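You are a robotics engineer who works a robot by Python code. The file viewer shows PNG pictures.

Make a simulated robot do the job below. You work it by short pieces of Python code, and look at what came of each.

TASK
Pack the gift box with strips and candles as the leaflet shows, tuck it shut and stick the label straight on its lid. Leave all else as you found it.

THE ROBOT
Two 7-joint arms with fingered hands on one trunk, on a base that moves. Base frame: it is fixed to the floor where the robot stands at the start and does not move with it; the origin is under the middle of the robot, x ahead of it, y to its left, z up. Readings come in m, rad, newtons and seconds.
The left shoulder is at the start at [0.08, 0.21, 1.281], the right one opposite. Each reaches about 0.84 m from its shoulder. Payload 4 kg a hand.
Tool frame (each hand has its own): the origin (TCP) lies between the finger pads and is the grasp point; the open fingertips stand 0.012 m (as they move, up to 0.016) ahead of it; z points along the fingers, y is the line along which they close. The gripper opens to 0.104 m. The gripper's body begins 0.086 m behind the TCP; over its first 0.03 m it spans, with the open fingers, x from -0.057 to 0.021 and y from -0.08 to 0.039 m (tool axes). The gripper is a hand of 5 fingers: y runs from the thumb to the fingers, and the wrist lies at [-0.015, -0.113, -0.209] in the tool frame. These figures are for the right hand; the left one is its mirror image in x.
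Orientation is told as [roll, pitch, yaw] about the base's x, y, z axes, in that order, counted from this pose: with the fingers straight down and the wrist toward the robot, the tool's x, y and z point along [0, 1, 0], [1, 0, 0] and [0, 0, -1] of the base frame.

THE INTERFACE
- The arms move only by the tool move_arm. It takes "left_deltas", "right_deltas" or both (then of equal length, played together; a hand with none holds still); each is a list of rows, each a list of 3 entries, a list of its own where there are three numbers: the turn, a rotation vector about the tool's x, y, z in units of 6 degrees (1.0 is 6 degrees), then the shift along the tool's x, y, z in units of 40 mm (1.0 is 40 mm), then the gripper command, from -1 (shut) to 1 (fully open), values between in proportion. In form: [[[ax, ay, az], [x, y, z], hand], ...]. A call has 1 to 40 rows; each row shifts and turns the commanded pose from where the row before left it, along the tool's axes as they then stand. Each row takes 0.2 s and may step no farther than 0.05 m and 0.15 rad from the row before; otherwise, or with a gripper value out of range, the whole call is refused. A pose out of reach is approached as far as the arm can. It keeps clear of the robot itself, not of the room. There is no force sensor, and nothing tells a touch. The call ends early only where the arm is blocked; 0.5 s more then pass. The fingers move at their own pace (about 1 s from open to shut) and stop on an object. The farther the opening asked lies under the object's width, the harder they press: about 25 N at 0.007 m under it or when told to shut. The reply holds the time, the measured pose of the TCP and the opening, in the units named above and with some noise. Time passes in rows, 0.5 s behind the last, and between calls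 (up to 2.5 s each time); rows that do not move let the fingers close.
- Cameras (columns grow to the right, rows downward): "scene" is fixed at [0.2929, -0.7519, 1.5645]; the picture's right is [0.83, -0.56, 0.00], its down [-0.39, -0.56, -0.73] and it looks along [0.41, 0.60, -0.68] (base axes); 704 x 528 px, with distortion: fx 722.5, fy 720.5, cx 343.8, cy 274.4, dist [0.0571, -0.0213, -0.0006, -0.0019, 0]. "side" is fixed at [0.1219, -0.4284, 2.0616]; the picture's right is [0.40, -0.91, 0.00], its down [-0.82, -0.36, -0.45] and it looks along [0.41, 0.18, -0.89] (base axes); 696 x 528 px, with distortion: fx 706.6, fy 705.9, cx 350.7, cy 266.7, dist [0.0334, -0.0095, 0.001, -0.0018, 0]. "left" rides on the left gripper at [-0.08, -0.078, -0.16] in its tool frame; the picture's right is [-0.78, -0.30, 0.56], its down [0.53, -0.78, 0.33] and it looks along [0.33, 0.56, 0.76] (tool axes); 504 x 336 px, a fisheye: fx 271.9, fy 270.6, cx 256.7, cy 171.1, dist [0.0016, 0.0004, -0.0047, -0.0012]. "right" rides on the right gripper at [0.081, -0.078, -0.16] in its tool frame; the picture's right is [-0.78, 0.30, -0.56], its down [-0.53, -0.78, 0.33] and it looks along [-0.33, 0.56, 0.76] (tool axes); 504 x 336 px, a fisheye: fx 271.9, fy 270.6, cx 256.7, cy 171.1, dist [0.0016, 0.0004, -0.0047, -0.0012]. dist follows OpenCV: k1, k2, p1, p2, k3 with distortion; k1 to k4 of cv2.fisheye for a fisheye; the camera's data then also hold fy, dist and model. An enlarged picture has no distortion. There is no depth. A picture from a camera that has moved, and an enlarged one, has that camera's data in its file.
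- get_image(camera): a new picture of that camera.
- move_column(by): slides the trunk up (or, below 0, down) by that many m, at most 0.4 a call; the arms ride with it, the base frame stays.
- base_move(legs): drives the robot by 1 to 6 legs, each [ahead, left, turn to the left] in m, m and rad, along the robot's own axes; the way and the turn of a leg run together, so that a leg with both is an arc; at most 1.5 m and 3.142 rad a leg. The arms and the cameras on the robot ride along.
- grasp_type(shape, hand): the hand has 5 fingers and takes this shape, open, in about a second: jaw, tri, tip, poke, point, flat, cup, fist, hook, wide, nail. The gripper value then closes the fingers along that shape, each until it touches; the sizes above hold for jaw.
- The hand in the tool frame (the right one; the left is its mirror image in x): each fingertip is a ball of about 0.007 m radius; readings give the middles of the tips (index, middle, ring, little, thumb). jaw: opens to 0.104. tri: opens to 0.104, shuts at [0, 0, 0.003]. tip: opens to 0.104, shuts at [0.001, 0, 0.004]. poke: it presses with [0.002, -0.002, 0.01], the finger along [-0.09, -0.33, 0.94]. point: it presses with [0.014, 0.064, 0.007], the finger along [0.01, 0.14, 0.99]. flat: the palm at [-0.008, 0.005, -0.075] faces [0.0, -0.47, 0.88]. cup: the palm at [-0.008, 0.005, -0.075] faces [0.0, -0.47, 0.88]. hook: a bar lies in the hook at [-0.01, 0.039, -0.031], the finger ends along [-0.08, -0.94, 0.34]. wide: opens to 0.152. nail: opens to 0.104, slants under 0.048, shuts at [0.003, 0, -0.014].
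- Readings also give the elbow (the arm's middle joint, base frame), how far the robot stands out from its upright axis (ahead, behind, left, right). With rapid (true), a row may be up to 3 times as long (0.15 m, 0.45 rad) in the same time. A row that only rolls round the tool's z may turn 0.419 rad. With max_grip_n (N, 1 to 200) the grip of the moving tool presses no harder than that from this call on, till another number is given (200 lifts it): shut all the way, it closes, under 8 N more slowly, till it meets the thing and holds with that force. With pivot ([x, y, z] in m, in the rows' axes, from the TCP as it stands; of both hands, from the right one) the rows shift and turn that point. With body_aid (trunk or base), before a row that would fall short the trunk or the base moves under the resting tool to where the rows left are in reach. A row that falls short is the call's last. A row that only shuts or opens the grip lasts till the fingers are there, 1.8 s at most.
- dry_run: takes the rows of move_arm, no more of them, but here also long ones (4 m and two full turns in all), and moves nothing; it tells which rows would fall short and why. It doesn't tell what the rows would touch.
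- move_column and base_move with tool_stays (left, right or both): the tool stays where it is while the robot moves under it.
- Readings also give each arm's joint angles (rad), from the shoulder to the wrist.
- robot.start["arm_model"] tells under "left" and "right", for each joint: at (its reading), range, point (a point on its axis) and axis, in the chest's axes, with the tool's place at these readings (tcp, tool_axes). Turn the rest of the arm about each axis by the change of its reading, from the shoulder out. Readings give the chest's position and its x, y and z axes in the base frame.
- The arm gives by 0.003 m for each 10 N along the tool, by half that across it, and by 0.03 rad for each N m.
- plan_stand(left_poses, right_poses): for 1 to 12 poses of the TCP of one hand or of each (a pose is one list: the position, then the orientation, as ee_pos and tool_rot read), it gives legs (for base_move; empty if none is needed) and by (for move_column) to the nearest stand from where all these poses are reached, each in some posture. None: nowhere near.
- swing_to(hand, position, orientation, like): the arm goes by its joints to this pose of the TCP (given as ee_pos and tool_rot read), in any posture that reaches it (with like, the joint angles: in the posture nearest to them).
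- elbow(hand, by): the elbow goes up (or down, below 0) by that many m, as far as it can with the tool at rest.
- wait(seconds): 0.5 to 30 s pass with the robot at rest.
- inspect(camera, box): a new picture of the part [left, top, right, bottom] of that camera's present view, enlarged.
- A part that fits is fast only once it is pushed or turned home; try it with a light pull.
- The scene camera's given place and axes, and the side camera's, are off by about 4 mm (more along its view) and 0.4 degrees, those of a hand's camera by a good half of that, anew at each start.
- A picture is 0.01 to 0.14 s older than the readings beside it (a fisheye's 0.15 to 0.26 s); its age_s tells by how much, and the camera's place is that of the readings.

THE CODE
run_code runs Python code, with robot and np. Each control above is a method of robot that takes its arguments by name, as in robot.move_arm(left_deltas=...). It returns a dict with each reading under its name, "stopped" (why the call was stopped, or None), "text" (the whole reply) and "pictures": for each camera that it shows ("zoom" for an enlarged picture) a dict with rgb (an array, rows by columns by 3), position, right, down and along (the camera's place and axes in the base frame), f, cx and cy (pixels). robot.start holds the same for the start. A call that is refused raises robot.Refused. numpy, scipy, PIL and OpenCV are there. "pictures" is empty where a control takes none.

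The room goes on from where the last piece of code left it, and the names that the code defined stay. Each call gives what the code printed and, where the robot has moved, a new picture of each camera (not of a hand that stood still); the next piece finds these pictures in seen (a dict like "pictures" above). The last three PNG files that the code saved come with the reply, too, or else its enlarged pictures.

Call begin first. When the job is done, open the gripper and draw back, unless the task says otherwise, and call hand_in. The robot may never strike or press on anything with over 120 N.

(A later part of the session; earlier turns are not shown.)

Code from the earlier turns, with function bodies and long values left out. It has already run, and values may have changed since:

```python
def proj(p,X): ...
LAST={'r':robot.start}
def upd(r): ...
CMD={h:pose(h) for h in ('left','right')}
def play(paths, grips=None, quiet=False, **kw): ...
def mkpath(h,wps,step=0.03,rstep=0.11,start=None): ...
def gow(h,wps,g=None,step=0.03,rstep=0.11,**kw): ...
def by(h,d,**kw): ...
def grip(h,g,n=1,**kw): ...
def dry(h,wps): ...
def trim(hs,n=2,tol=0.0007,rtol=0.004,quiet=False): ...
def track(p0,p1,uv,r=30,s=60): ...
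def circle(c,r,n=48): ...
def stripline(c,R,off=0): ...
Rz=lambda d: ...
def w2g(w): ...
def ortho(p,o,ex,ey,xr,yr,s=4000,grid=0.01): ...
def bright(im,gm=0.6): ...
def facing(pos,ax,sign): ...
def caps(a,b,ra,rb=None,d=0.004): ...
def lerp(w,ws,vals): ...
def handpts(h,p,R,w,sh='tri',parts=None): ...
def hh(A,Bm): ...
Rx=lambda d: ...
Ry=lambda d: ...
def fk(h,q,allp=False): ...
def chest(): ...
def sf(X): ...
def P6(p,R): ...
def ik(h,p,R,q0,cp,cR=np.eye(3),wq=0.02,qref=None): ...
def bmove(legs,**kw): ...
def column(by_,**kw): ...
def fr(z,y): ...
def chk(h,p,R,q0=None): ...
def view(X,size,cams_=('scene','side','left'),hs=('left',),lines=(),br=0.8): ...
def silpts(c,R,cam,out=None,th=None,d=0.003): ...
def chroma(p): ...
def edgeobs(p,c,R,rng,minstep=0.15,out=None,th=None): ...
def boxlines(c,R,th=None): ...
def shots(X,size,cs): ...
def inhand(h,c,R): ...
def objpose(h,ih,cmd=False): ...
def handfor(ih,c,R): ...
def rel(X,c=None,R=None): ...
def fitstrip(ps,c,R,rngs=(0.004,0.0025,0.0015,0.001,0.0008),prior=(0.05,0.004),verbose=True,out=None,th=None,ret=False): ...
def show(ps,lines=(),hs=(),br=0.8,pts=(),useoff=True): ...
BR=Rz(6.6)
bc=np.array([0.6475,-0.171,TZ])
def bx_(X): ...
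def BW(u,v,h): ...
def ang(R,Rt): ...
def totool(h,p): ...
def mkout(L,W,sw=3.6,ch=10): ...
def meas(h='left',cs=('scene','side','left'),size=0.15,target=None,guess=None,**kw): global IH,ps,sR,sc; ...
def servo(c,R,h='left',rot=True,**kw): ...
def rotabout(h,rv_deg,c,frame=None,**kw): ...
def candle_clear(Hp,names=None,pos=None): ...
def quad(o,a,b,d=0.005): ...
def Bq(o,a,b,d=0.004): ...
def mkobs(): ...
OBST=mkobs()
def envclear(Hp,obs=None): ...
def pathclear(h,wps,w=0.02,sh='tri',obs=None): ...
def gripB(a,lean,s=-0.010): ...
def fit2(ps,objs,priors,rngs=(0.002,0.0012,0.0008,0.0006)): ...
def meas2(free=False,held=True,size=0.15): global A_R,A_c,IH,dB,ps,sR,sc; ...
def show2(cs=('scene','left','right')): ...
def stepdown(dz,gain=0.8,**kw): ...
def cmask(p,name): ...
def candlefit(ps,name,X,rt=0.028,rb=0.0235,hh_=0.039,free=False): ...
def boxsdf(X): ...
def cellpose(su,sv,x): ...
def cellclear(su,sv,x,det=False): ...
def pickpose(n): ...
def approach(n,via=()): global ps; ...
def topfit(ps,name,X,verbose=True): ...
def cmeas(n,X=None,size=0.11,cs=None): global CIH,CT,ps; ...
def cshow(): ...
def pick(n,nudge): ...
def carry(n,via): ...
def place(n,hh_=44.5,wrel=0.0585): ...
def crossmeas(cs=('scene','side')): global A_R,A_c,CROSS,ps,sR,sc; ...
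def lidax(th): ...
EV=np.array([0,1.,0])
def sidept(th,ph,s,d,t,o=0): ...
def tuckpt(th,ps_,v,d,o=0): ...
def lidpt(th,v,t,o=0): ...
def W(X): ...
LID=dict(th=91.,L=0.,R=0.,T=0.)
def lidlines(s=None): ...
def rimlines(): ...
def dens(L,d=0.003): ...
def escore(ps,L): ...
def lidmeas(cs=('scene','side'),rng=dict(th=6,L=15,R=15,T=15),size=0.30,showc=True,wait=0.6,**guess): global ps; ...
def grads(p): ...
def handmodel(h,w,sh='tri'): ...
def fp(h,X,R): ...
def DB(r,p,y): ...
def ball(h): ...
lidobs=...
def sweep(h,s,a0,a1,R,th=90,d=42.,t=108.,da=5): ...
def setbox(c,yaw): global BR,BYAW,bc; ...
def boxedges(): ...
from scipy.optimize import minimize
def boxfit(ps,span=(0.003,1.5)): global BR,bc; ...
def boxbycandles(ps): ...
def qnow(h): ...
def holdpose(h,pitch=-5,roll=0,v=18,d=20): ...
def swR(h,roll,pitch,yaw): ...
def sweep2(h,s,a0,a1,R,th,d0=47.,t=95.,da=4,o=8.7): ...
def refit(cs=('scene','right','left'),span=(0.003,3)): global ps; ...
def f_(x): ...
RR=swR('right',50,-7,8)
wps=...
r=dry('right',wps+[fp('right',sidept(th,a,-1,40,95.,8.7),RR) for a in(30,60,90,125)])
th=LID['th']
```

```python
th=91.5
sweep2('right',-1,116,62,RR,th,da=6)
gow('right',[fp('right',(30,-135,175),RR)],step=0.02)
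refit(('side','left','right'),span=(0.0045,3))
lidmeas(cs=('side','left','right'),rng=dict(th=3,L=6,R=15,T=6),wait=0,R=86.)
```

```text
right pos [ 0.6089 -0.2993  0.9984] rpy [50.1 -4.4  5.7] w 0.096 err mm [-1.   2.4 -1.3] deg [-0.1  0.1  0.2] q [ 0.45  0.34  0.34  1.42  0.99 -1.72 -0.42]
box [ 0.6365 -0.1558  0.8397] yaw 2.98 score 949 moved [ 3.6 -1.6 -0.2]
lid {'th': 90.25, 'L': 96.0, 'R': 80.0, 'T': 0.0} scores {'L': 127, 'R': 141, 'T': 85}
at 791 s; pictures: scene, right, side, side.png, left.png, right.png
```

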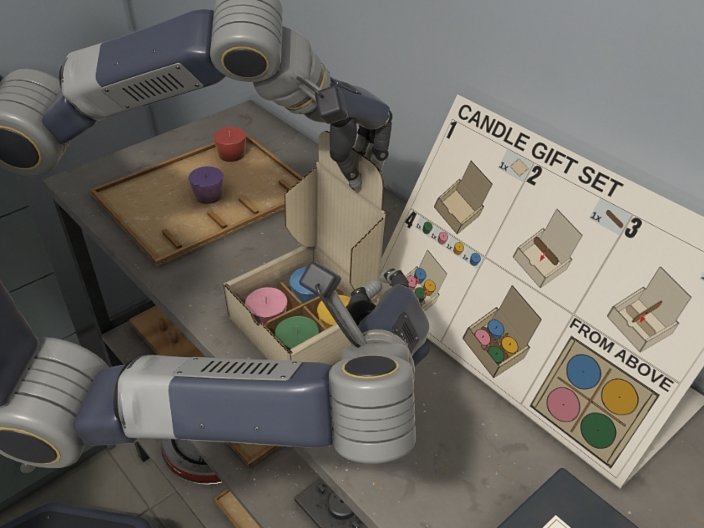

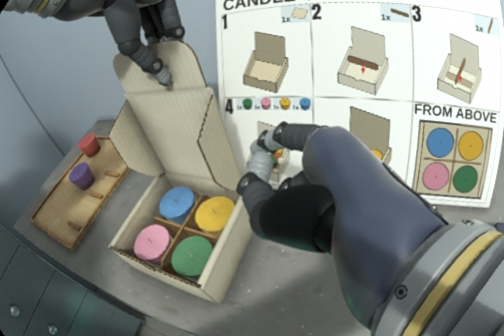

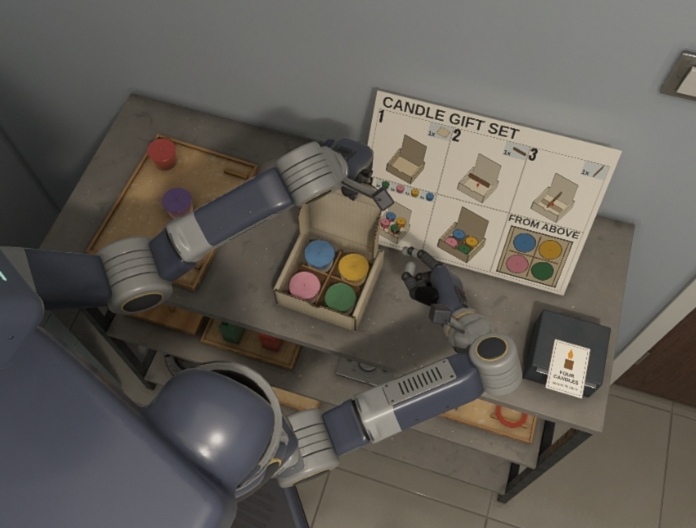

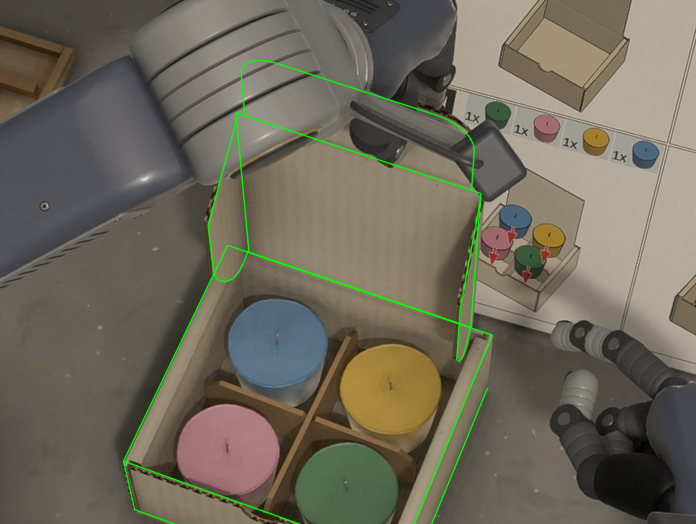

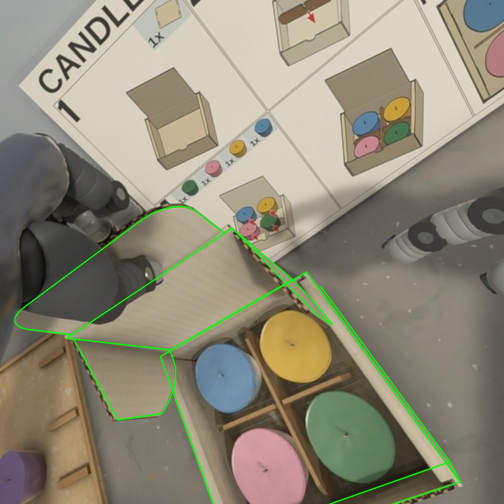

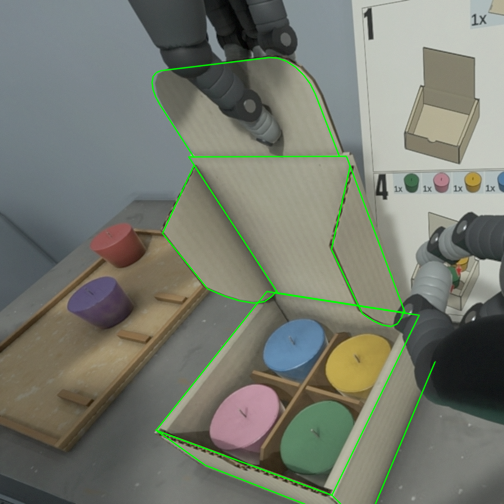

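```python
from scipy.ndimage import gaussian_filter, map_coordinates
def darkmap(p,sig):
    k=('dm',round(sig,1))
    if k not in p:
        g=np.log(p['rgb'].astype(float).mean(2)+12); p[k]=gaussian_filter(g,sig*2.5)-gaussian_filter(g,sig)
    return p[k]
def dscore(ps,X,per=False):
    out=[]
    for p in ps:
        sig=max(1.2,0.0009*p['f']/np.linalg.norm(X.mean(0)-p['position'])); uv=proj(p,X)
        out.append(np.clip(map_coordinates(darkmap(p,sig),[uv[:,1],uv[:,0]],order=1,cval=0),-0.1,0.3).mean())
    return out if per else sum(out)
def edgefit(ps,A,B,dirs,rng=(4,8),step=0.75):
    # A,B box mm; each end free along the dirs
    s=np.linspace(0.04,0.96,50)[:,None]; dirs=np.array(dirs,float); n=len(dirs)
    def L(x): return W((A+x[:n]@dirs)*(1-s)+(B+x[n:]@dirs)*s)
    best=max((dscore(ps,L(np.r_[a,np.zeros(n-1),b,np.zeros(n-1)])),a,b) for a in np.arange(-rng[0],rng[0]+.1,step) for b in np.arange(-rng[1],rng[1]+.1,step))
    x0=np.r_[best[1],np.zeros(n-1),best[2],np.zeros(n-1)]
    r=minimize(lambda x:-dscore(ps,L(x))+2e-4*((x-x0)**2).sum(),x0,method='Nelder-Mead',options=dict(initial_simplex=x0+np.vstack([np.zeros(2*n),np.eye(2*n)*1.2]),xatol=0.05,fatol=1e-4,maxfev=800))
    return A+r.x[:n]@dirs,B+r.x[n:]@dirs,np.round(dscore(ps,L(r.x),True),2)
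def flapmeas(ps,which='LR',showc=True):
    ls=[];th=LID['th']; et,en=lidax(th)
    for k in which:
        s=1 if k=='L' else -1
        A,B,sc_=edgefit(ps,sidept(th,LID[k],s,0.,135.),sidept(th,LID[k],s,54.,116.),[EV,et])
        ph=90+np.rad2deg(np.arctan2(s*(A[1]-B[1]),54)); LID[k]=round(float(ph),1); ls.append(W(np.array([A,B])))
        print(k,'phi',round(ph,1),'ends',np.round(A,1),np.round(B,1),sc_)
    if showc: show(ps,ls,useoff=False)
ps=shots(W(lidpt(90,0.,110.,-25)),0.2,('scene','side','left','right'))
flapmeas(ps)
```

```text
L phi 98.6 ends [ 72.6  70.7 195.6] [ 18.8  62.6 182.2] [0.12 0.05 0.14 0.16]
R phi 80.8 ends [ 72.6 -65.6 194.5] [ 19.3 -74.4 179.2] [0.25 0.1  0.12 0.22]
at 791 s; pictures: side.png, left.png, right.png
```

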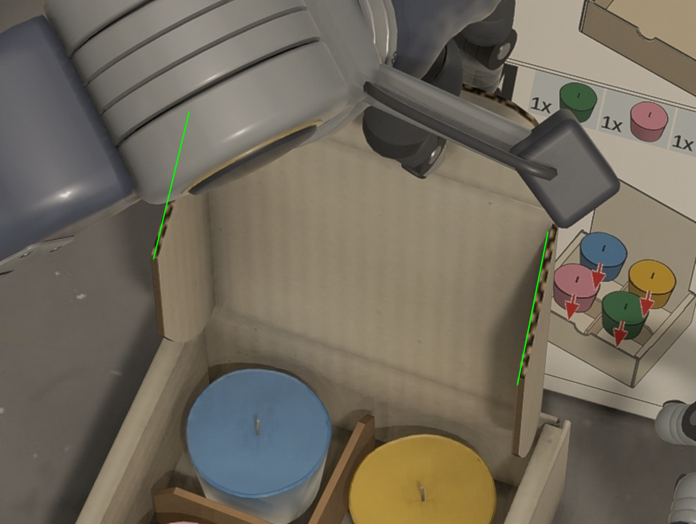

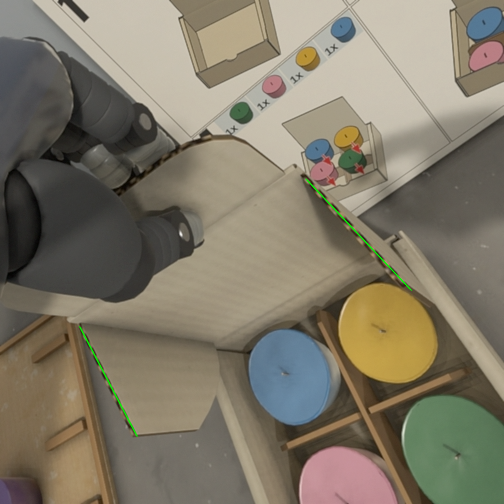

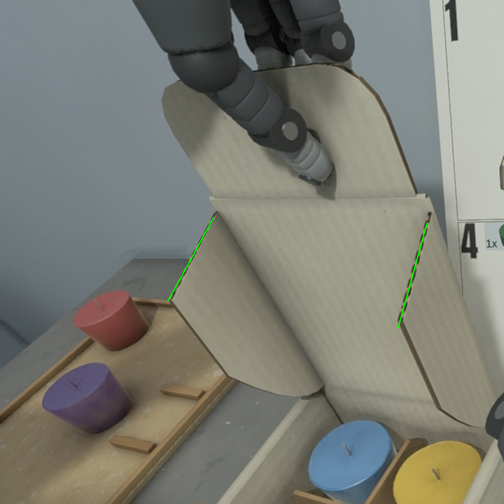

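```python
LID.update(L=94.5,R=82.)
th=90.5
gow('right',[fp('right',sidept(th,70,-1,40,95,10),RR)],step=0.015)
sweep2('right',-1,70,120,RR,th)
refit(('side','left','right'),span=(0.0045,1.5))
lidmeas(cs=('side','left','right'),rng=dict(th=2.25,L=0,R=9,T=4.5),wait=0,R=120.,showc=False)
ps=shots(W(lidpt(90,0.,110.,-25)),0.2,('side','left','right'))
def tipmeas(ps,k,rng=8,showc=False):
    s=1 if k=='L' else -1; th=LID['th']; sp=np.linspace(0.1,0.96,50)[:,None]
    def L(a,dt,du): return W(sidept(th,a,s,0.,135.+dt)*(1-sp)+sidept(th,a,s,54.,116.+dt)*sp+np.array([du,0,0]))
    o=max((dscore(ps,L(a,dt,du)),a,dt,du) for a in LID[k]+np.arange(-rng,rng+.1,0.5) for dt in(-4,-3,-2,-1,0,1) for du in(-2,-1,0,1,2))
    LID[k]=float(o[1]); print(k,np.round(o,2)); return L(*o[1:])
show(ps,[tipmeas(ps,'R')],useoff=False); print(ball('right'))
```

```text
right pos [ 0.6195 -0.2546  0.9815] rpy [50.1 -4.3  5.7] w 0.096 err mm [ 0.1  3.5 -3. ] deg [-0.1  0.2  0.2] q [ 0.35  0.27  0.31  1.44  1.   -1.58 -0.39]
box [ 0.6381 -0.1537  0.8397] yaw 4.55 score 761 moved [1.6 2.1 1.6]
lid {'th': 91.0, 'L': 94.5, 'R': 120.0, 'T': 4.5} scores {'L': 127, 'R': 124, 'T': 102}
R [  0.44 119.    -1.     2.  ]
[ 35.4 -59.8 158.8]
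at 796 s; pictures: scene, right, side, side.png, left.png, right.png
```

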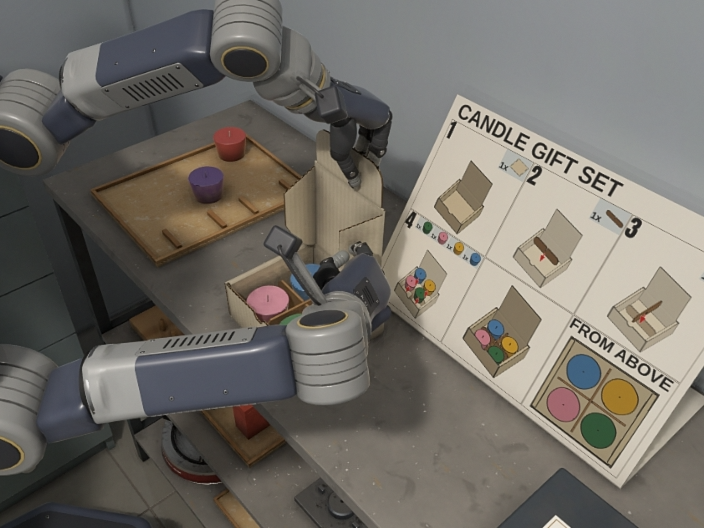

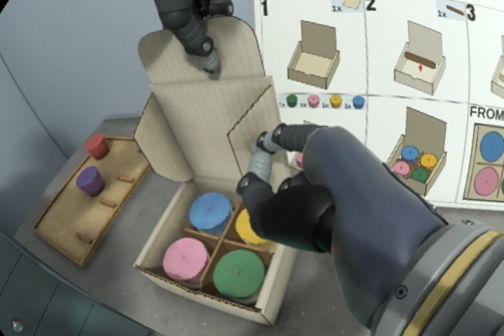

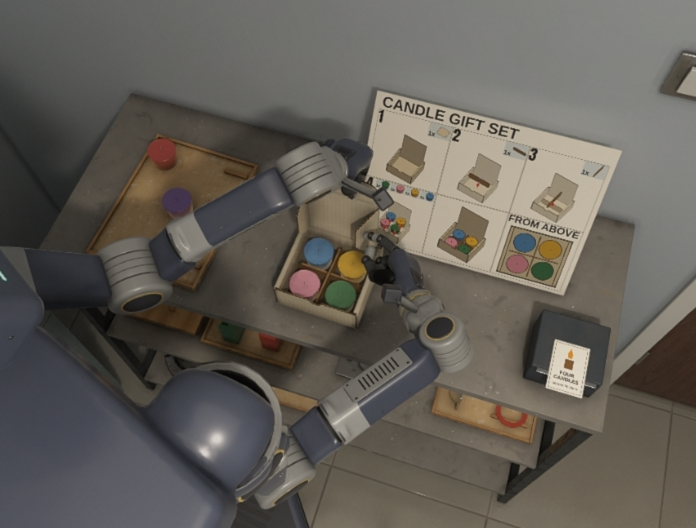

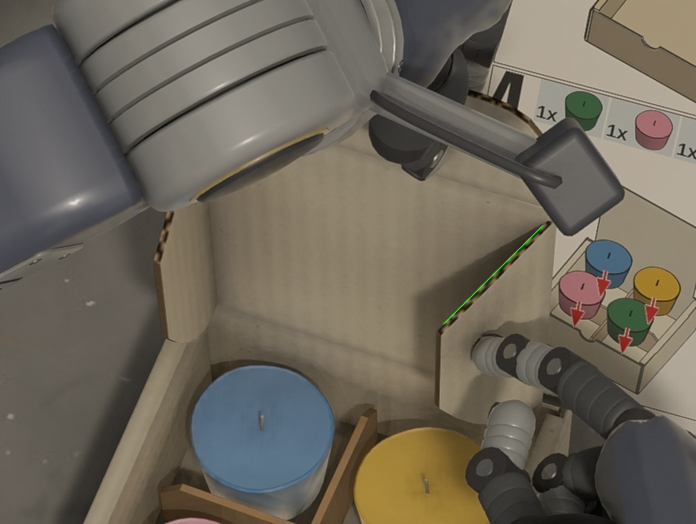

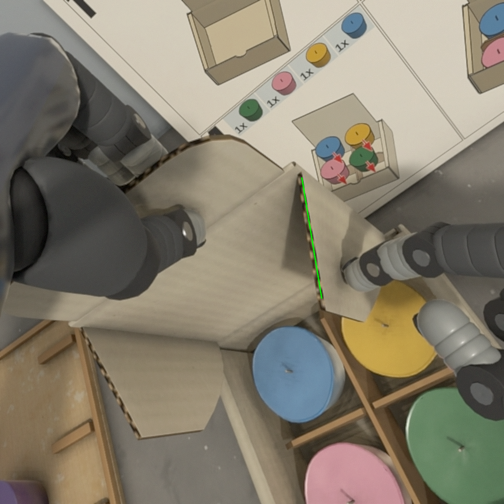

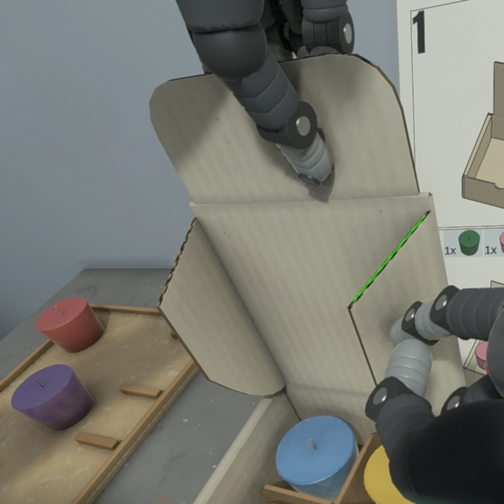

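```python
dd=sidept(th,127,-1,47-6*np.deg2rad(127),95,8.7)-sidept(th,120,-1,47-6*np.deg2rad(120),95,8.7)
by('right',BR@dd/1000,step=0.002)
upd(robot.wait(seconds=0.6))
ps=shots(W(lidpt(90,0.,110.,-25)),0.2,('side','left','right')); LID['R']=125.; tipmeas(ps,'R')
sweep2('right',-1,120,68,RR,th,da=6)
gow('right',[fp('right',(20,-135,175),RR)],step=0.02)
refit(('side','left','right'),span=(0.003,1.5))
lidmeas(cs=('side','left','right'),rng=dict(th=2.25,L=0,R=9,T=4.5),wait=0,R=87.,showc=False)
ps=shots(W(lidpt(90,0.,110.,-25)),0.2,('side','left','right'))
show(ps,[tipmeas(ps,'R'),tipmeas(ps,'L')],useoff=False)
```

```text
right pos [ 0.6198 -0.2228  0.9816] rpy [50.1 -4.4  5.6] w 0.0961 err mm [ 0.4 -1.2 -2.9] deg [-0.1  0.1 -0. ] q [ 0.28  0.21  0.28  1.51  1.02 -1.5  -0.33]
R [  0.3 124.   -4.   -1. ]
right pos [ 0.609  -0.3017  0.9976] rpy [50.1 -4.5  5.7] w 0.0961 err mm [ 0.7 -0.6 -2.1] deg [-0.1 -0.   0.2] q [ 0.45  0.34  0.34  1.42  0.99 -1.73 -0.42]
box [ 0.6448 -0.1575  0.8397] yaw 2.64 score 950 moved [ 6.7 -3.7 -1.9]
lid {'th': 88.75, 'L': 94.5, 'R': 90.0, 'T': 4.5} scores {'L': 113, 'R': 142, 'T': 88}
R [ 0.39 93.   -4.   -2.  ]
L [ 0.33 93.5  -2.   -2.  ]
at 802 s; pictures: scene, right, side, side.png, left.png, right.png
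```

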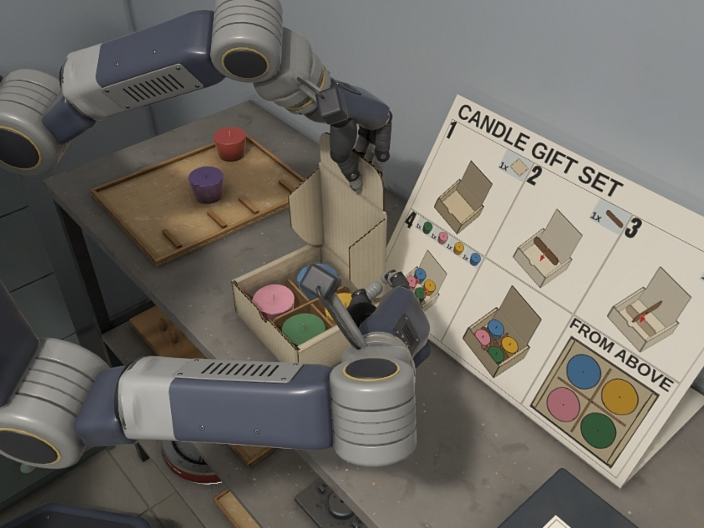

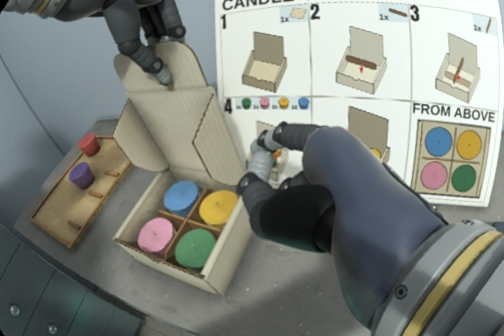

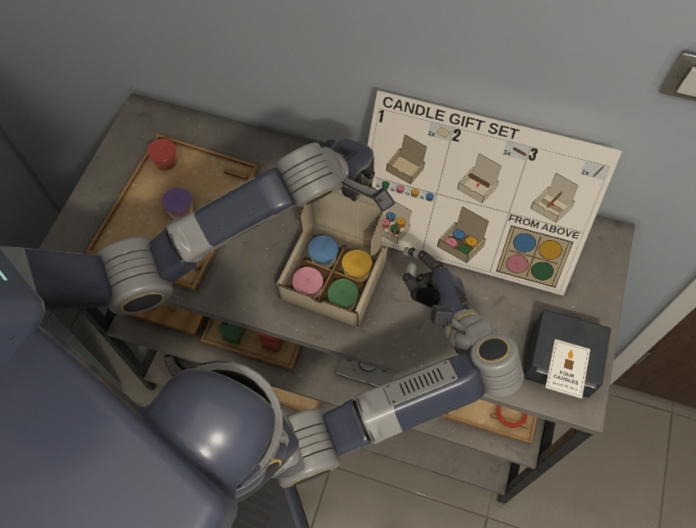

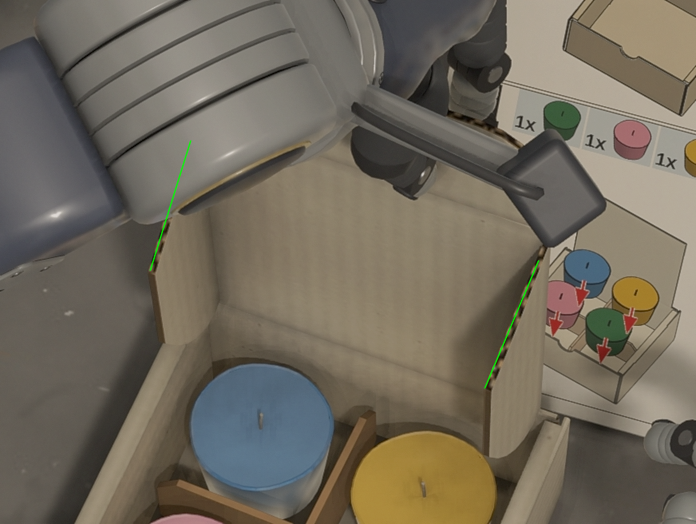

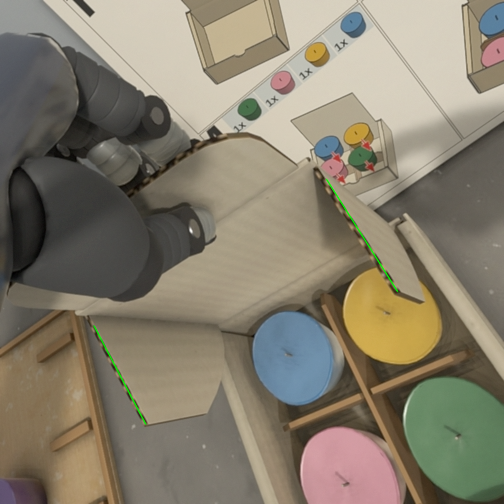

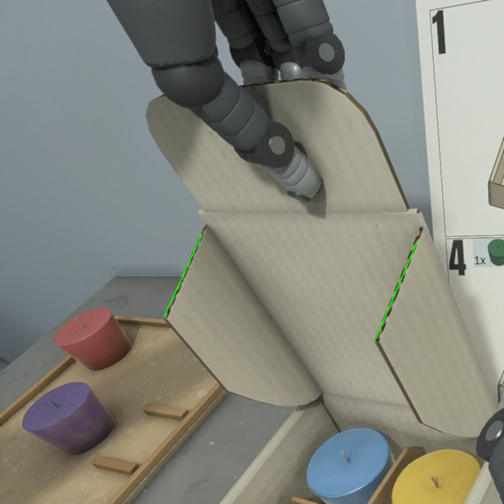

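```python
LID.update(L=93.5,R=92.)
RF=DB(5,-50,0); th=LID['th']
wps=[fp('right',(-25,-110,185),DB(25,-30,0)),fp('right',(-15,-20,165),RF),fp('right',(29,20,158),RF),fp('right',sidept(th,93.5,1,43,93,-14),RF)]
print(pathclear('right',wps,0,'point',lidobs()), min(hh(handpts('right',p,R,0,'point'),handpts('left',*CMD['left'],0.003,'jaw')) for p,R in mkpath('right',wps)))
r=dry('right',wps+[fp('right',sidept(th,50,1,43,93,-8.7),RF),fp('right',sidept(th,50,-1,43,93,-8.7),RF)])
for p,R in wps: chk('right',p,R,qnow('right'))
```

```text
(0.0072, 'L', 'index') (0.0632, 'index', 'thumb')
every row is in reach
right fingertips at the last pose, as now bent (base frame): [[0.681, -0.242, 0.994], [0.595, -0.274, 0.976], [0.592, -0.291, 0.977], [0.589, -0.303, 0.979], [0.639, -0.243, 0.987]]
   right [ 0.35 -0.17  0.33  1.84  1.21 -1.15 -0.9 ] err 0.0 margin 0.73 elbow [ 0.1562 -0.2104  1.0399] wrist [ 0.3892 -0.3934  1.0907]
   right [ 0.68 -0.52 -0.35  1.73  1.92 -0.51 -2.12] err 0.001 margin 0.63 elbow [ 0.0881 -0.142   1.0808] wrist [ 0.3624 -0.2369  1.0025]
   right [ 0.04 -0.3  -0.19  1.61  0.15  0.21 -0.15] err 0.0 margin 0.85 elbow [ 0.1126 -0.2406  1.0514] wrist [ 0.4044 -0.1949  0.9953]
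   right [ 0.16 -0.3  -0.38  1.59  0.41  0.24 -0.45] err 0.001 margin 0.85 elbow [ 0.1143 -0.2307  1.0509] wrist [ 0.4019 -0.1646  0.9938]
at 802 s; pictures: scene, side
```

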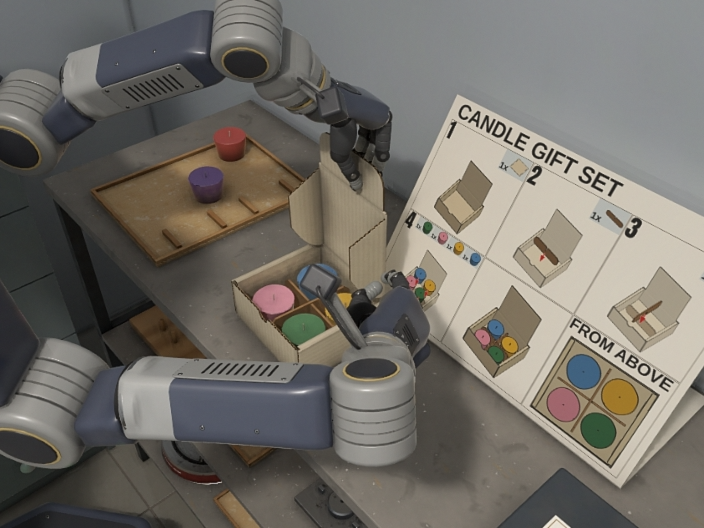

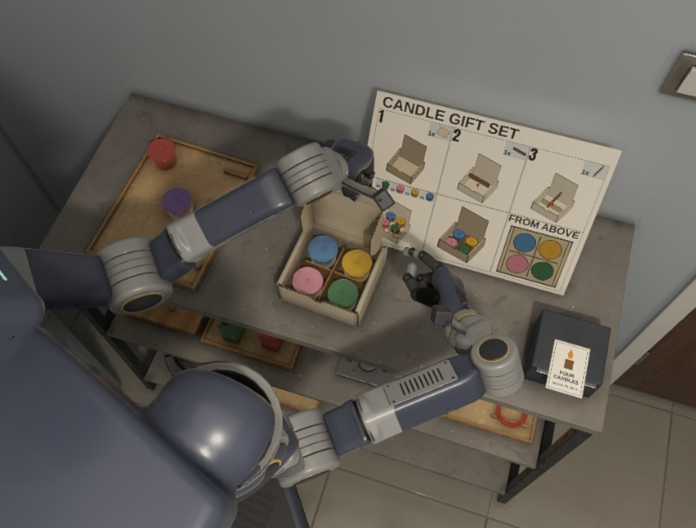

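```python
RF=DB(10,-28,5); th=LID['th']
wps=[fp('right',(-25,-110,185),DB(25,-20,0)),fp('right',(-15,-20,165),RF),fp('right',(29,20,158),RF),fp('right',sidept(th,93.5,1,43,93,-14),RF)]
print(pathclear('right',wps,0,'point',lidobs()), min(hh(handpts('right',p,R,0,'point'),handpts('left',*CMD['left'],0.003,'jaw')) for p,R in mkpath('right',wps)))
for p,R in wps: chk('right',p,R,qnow('right'))
r=dry('right',wps)
if 'every row' in r['text']:
    gow('right',wps,step=0.02); trim('right'); print(ball('right'))
    def fm(cs=('side','left','right'),ks='LR',rng=8,rf=True):
        global ps
        if rf:
            refit(cs,span=(0.003,1.5)); lidmeas(cs=cs,rng=dict(th=2.25,L=0,R=0,T=4.5),wait=0,showc=False)
        else: upd(robot.wait(seconds=0.6))
        ps=shots(W(lidpt(LID['th'],0.,110.,-25)),0.2,cs)
        show(ps,[tipmeas(ps,k,rng) for k in ks],useoff=False)
    fm()
```

```text
(0.0072, 'L', 'index') (0.0537, 'index', 'thumb')
   right [ 0.33 -0.09  0.33  1.92  0.98 -1.3  -0.63] err 0.0 margin 0.65 elbow [ 0.1785 -0.2193  1.0351] wrist [ 0.4043 -0.3927  1.1315]
   right [ 0.03 -0.36  0.12  2.    0.71 -0.65 -0.58] err 0.0 margin 0.57 elbow [ 0.0967 -0.235   1.0581] wrist [ 0.3917 -0.2748  1.0997]
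   right [-0.04 -0.21  0.    1.88  0.42 -0.58 -0.3 ] err 0.0 margin 0.68 elbow [ 0.1375 -0.244   1.043 ] wrist [ 0.4338 -0.2328  1.0927]
   right [-0.09 -0.21 -0.07  1.88  0.21 -0.53 -0.08] err 0.0 margin 0.69 elbow [ 0.1384 -0.2495  1.0429] wrist [ 0.4313 -0.2025  1.0913]
every row is in reach
right fingertips at the last pose, as now bent (base frame): [[0.671, -0.104, 0.994], [0.59, -0.148, 1.007], [0.589, -0.165, 1.008], [0.589, -0.178, 1.01], [0.63, -0.111, 1.003]]
right pos [ 0.6191 -0.1262  0.9621] rpy [  9.7 -27.9   8. ] w 0.0961 err mm [ 0.6 -0.3 -2.8] deg [-0.3  0.1  0.2] q [ 0.21 -0.22 -0.32  1.87  0.27 -0.55 -0.21]
right pos [ 0.6199 -0.1251  0.9665] rpy [  9.8 -27.7   7.4] w 0.0961 err mm [1.4 0.8 1.6] deg [-0.2  0.2 -0.3] q [ 0.22 -0.23 -0.33  1.89  0.24 -0.56 -0.18]
[ 30.3  51.6 159. ]
box [ 0.6475 -0.1545  0.8397] yaw 4.62 score 714 moved [2.7 2.9 2. ]
lid {'th': 86.5, 'L': 93.5, 'R': 92.0, 'T': 0.0} scores {'L': 108, 'R': 89, 'T': 90}
L [ 0.32 94.5   1.   -2.  ]
R [ 0.19 94.    1.    1.  ]
at 808 s; pictures: scene, right, side, side.png, left.png, right.png
```

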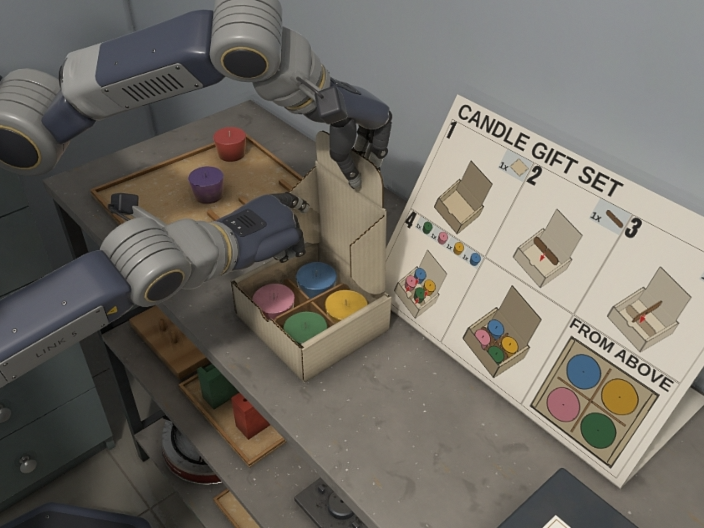

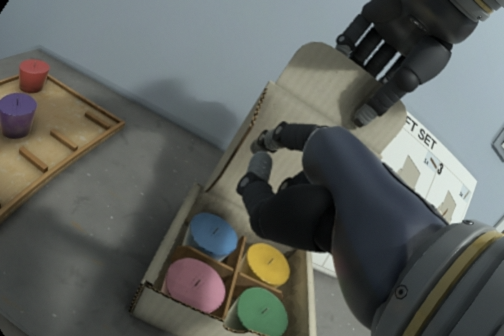

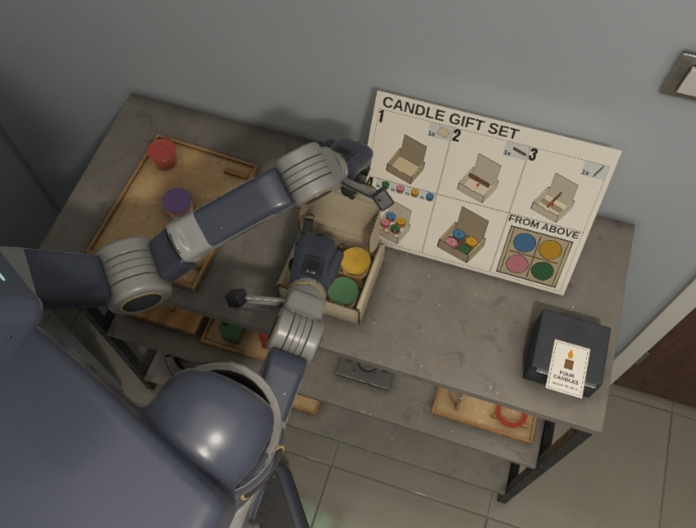

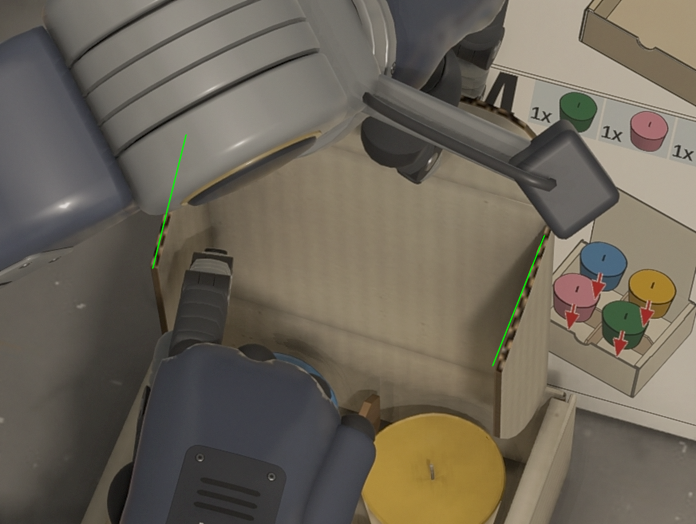

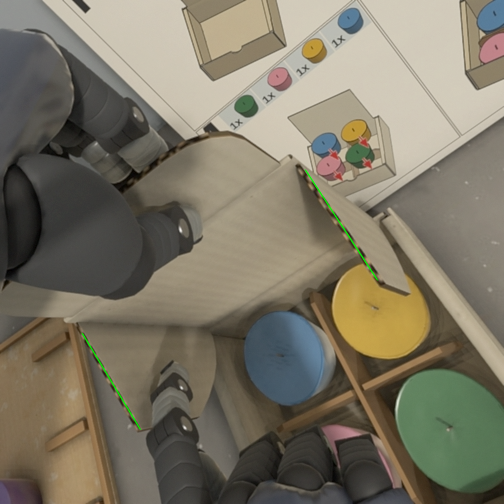

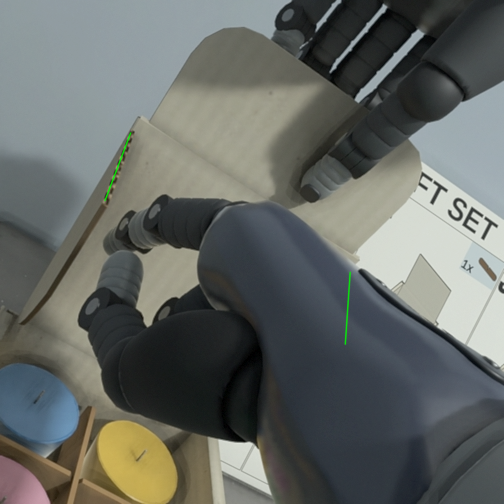

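```python
def unfold(h,s,a,R,a0=100):
    th=LID['th']
    play({h:[fp(h,sidept(th,x,s,43,93,-8.7),R) for x in np.linspace(a0,a,int(abs(a0-a)/4)+2)]},quiet=True)
def back(h,s,a,R,a0=104):
    th=LID['th']
    play({h:[fp(h,sidept(th,x,s,43,93,-8.7),R) for x in np.linspace(a,a0,int(abs(a0-a)/6)+2)]},quiet=True)
C4=('scene','side','left','right')
refit(C4,span=(0.003,1.5)); lidmeas(cs=C4,rng=dict(th=2.25,L=0,R=0,T=4.5),wait=0,showc=False)
unfold('right',1,72,RF); LID['L']=74.
fm(C4,'L',rf=False)
back('right',1,72,RF); LID['L']=88.
fm(C4,'LR')
```

```text
box [ 0.649  -0.1544  0.8397] yaw 4.79 score 1066 moved [1.4 0.2 0.2]
lid {'th': 86.5, 'L': 94.5, 'R': 94.0, 'T': 1.5} scores {'L': 112, 'R': 126, 'T': 129}
L [ 0.3 70.   1.  -2. ]
box [ 0.6497 -0.1556  0.8397] yaw 4.68 score 1049 moved [ 0.7 -1.3 -0.1]
lid {'th': 85.75, 'L': 88.0, 'R': 94.0, 'T': -1.5} scores {'L': 67, 'R': 114, 'T': 130}
L [ 0.36 81.5   1.   -2.  ]
R [ 0.41 94.   -3.    2.  ]
at 814 s; pictures: scene, side, side.png, left.png, right.png
```

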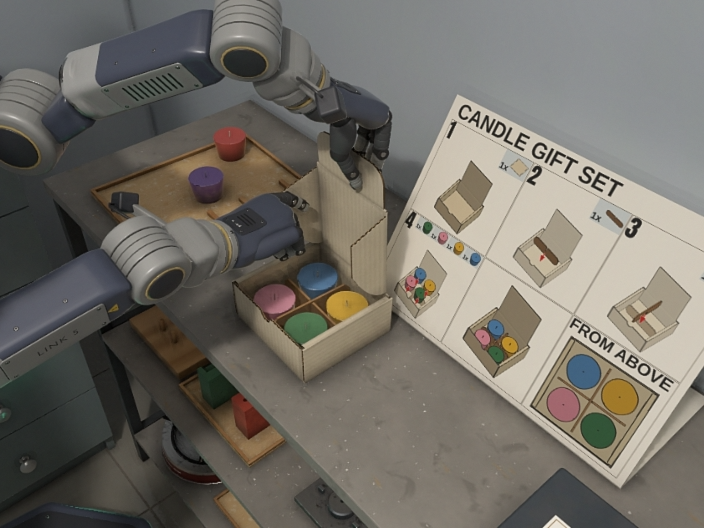

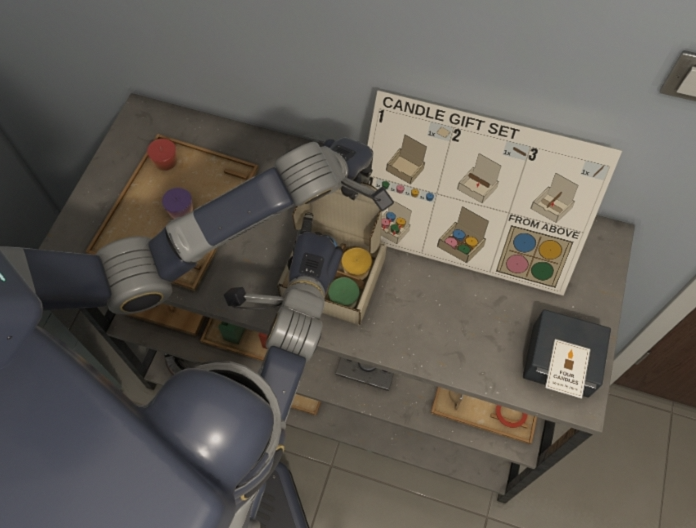

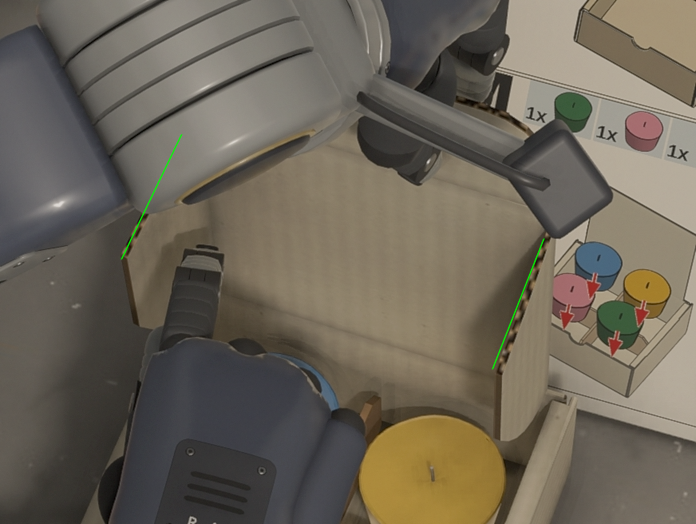

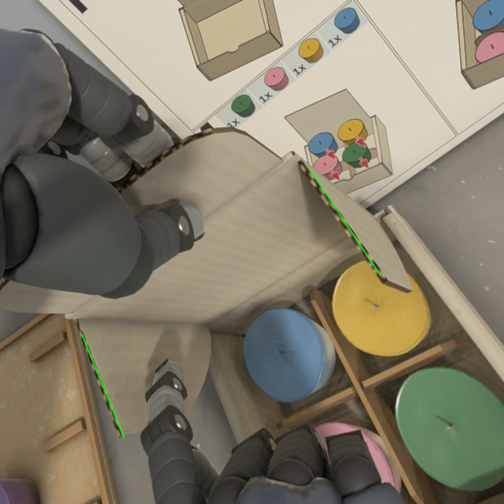

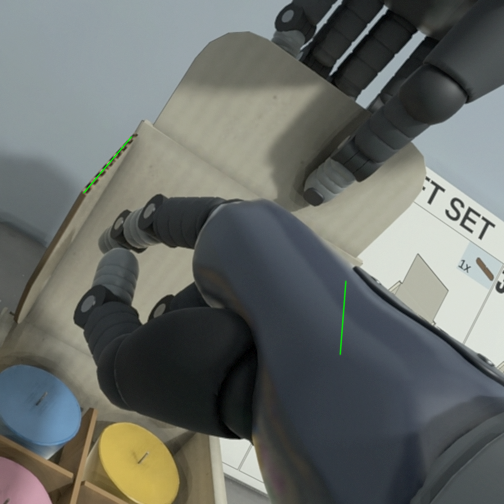

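```python
LID.update(L=81.5,R=93.); th=LID['th']
wps=[fp('right',(22,10,155),RF),fp('right',sidept(th,93,-1,44,93,-15),RF)]
Hp=handpts('right',*fp('right',sidept(th,86,-1,44,93,-8.7),RF),0,'point'); print([envclear({k:Hp[k]},lidobs({**LID,'R':86})) for k in Hp])
print(pathclear('right',wps,0,'point',lidobs()), min(hh(handpts('right',p,R,0,'point'),handpts('left',*CMD['left'],0.003,'jaw')) for p,R in mkpath('right',wps)))
gow('right',wps,step=0.02); trim('right')
refit(C4,span=(0.003,1.5)); lidmeas(cs=C4,rng=dict(th=2.25,L=0,R=0,T=4.5),wait=0,showc=False)
fm(C4,'R',rf=False); print(ball('right'),sidept(LID['th'],LID['R'],-1,44,93,-8.7))
```

```text
[(-0.0024, 'R', 'index'), (0.0338, 'R', 'middle'), (0.0441, 'R', 'ring'), (0.066, 'R', 'little'), (0.0233, 'R', 'thumb'), (0.0573, 'R', 'palm'), (0.1339, 'walls', 'wrist'), (0.1865, 'walls', 'cam')]
(0.0018, 'R', 'index') (0.0519, 'index', 'thumb')
right pos [ 0.6225 -0.2253  0.962 ] rpy [  9.8 -27.7   7.4] w 0.0961 err mm [-1.3 -1.8 -0.4] deg [-0.2  0.2 -0.3] q [ 0.23 -0.19  0.03  1.86  0.77 -0.74 -0.69]
right pos [ 0.6225 -0.2214  0.9621] rpy [ 10.  -27.7   7.4] w 0.0961 err mm [-1.3  2.1 -0.3] deg [-0.1  0.3 -0.2] q [ 0.23 -0.19  0.02  1.86  0.76 -0.74 -0.68]
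box [ 0.6489 -0.1555  0.8397] yaw 4.97 score 820 moved [-0.8  0.1  0.3]
lid {'th': 87.25, 'L': 81.5, 'R': 93.0, 'T': 3.0} scores {'L': 185, 'R': 136, 'T': 111}
R [ 0.49 92.   -2.    2.  ]
[ 21.8 -46.6 153.4] [ 23.9188 -56.7697 155.2977]
at 819 s; pictures: scene, right, side, side.png, left.png, right.png
```

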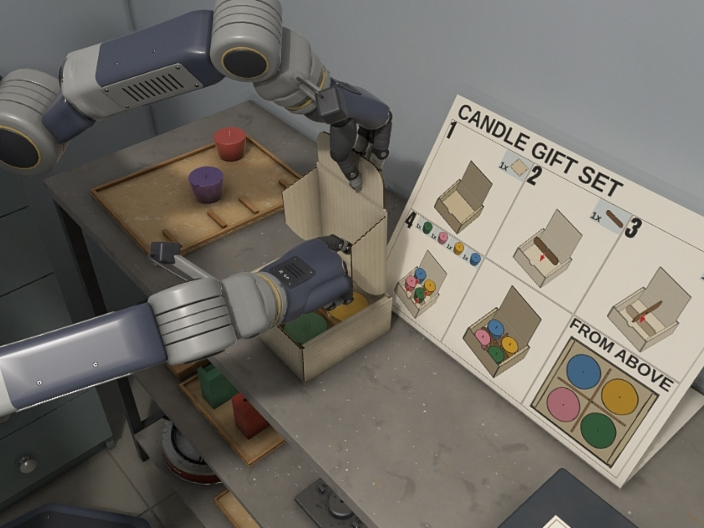

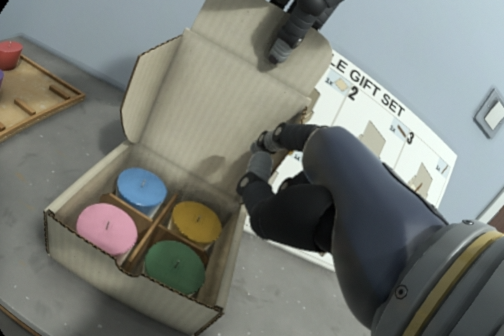

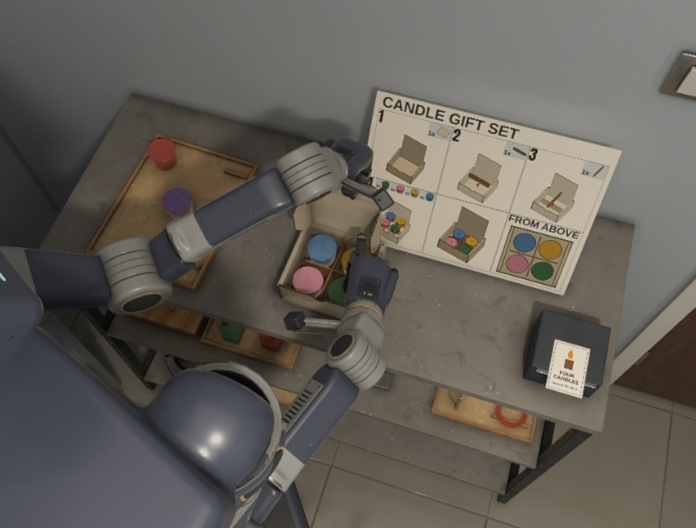

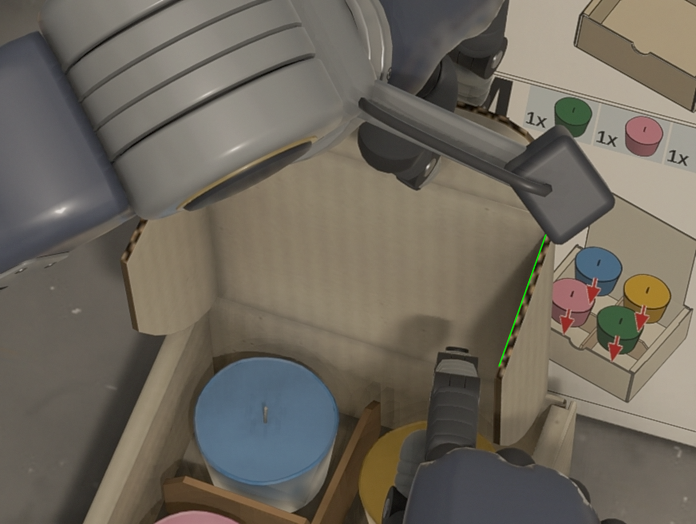

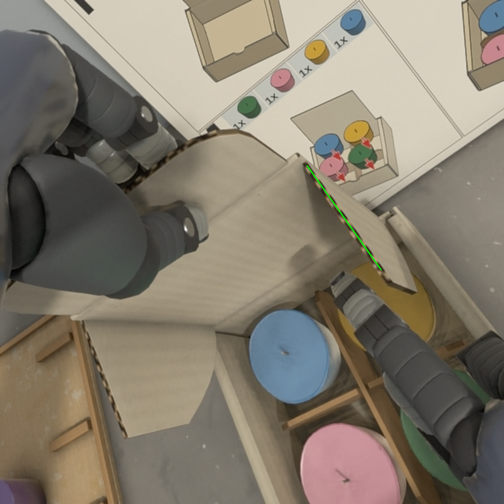

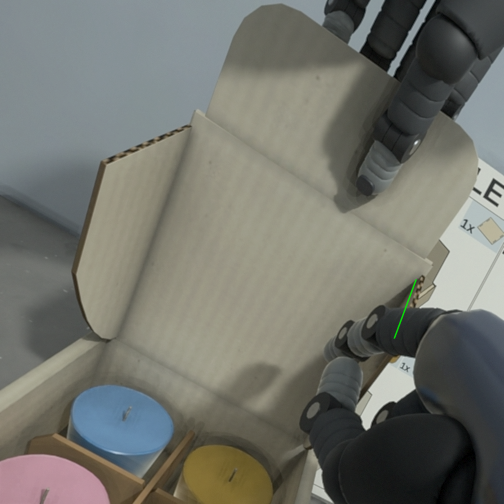

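```python
for dv in(-9,-2.5,-2,-2):
    by('right',BR@np.array([0,dv,0])/1000,step=0.002,quiet=True)
    fm(('scene','side','left'),'R',rng=6,rf=False); print(ball('right'))
    if LID['R']<=88: break
by('right',BR@np.array([0,12,0])/1000,step=0.004,quiet=True)
fm(('scene','side','left'),'LR',rng=5)
```

```text
R [ 0.46 89.   -2.    2.  ]
[ 21.1 -55.9 152.9]
R [ 0.44 87.   -2.    2.  ]
[ 22.5 -57.7 151. ]
box [ 0.6499 -0.1557  0.8397] yaw 4.67 score 575 moved [ 1.  -0.2 -0.3]
lid {'th': 85.75, 'L': 81.5, 'R': 87.0, 'T': -1.5} scores {'L': 132, 'R': 146, 'T': 82}
L [ 0.27 80.    1.    1.  ]
R [ 0.43 87.   -2.    1.  ]
at 824 s; pictures: scene, side, scene.png, side.png, left.png
```

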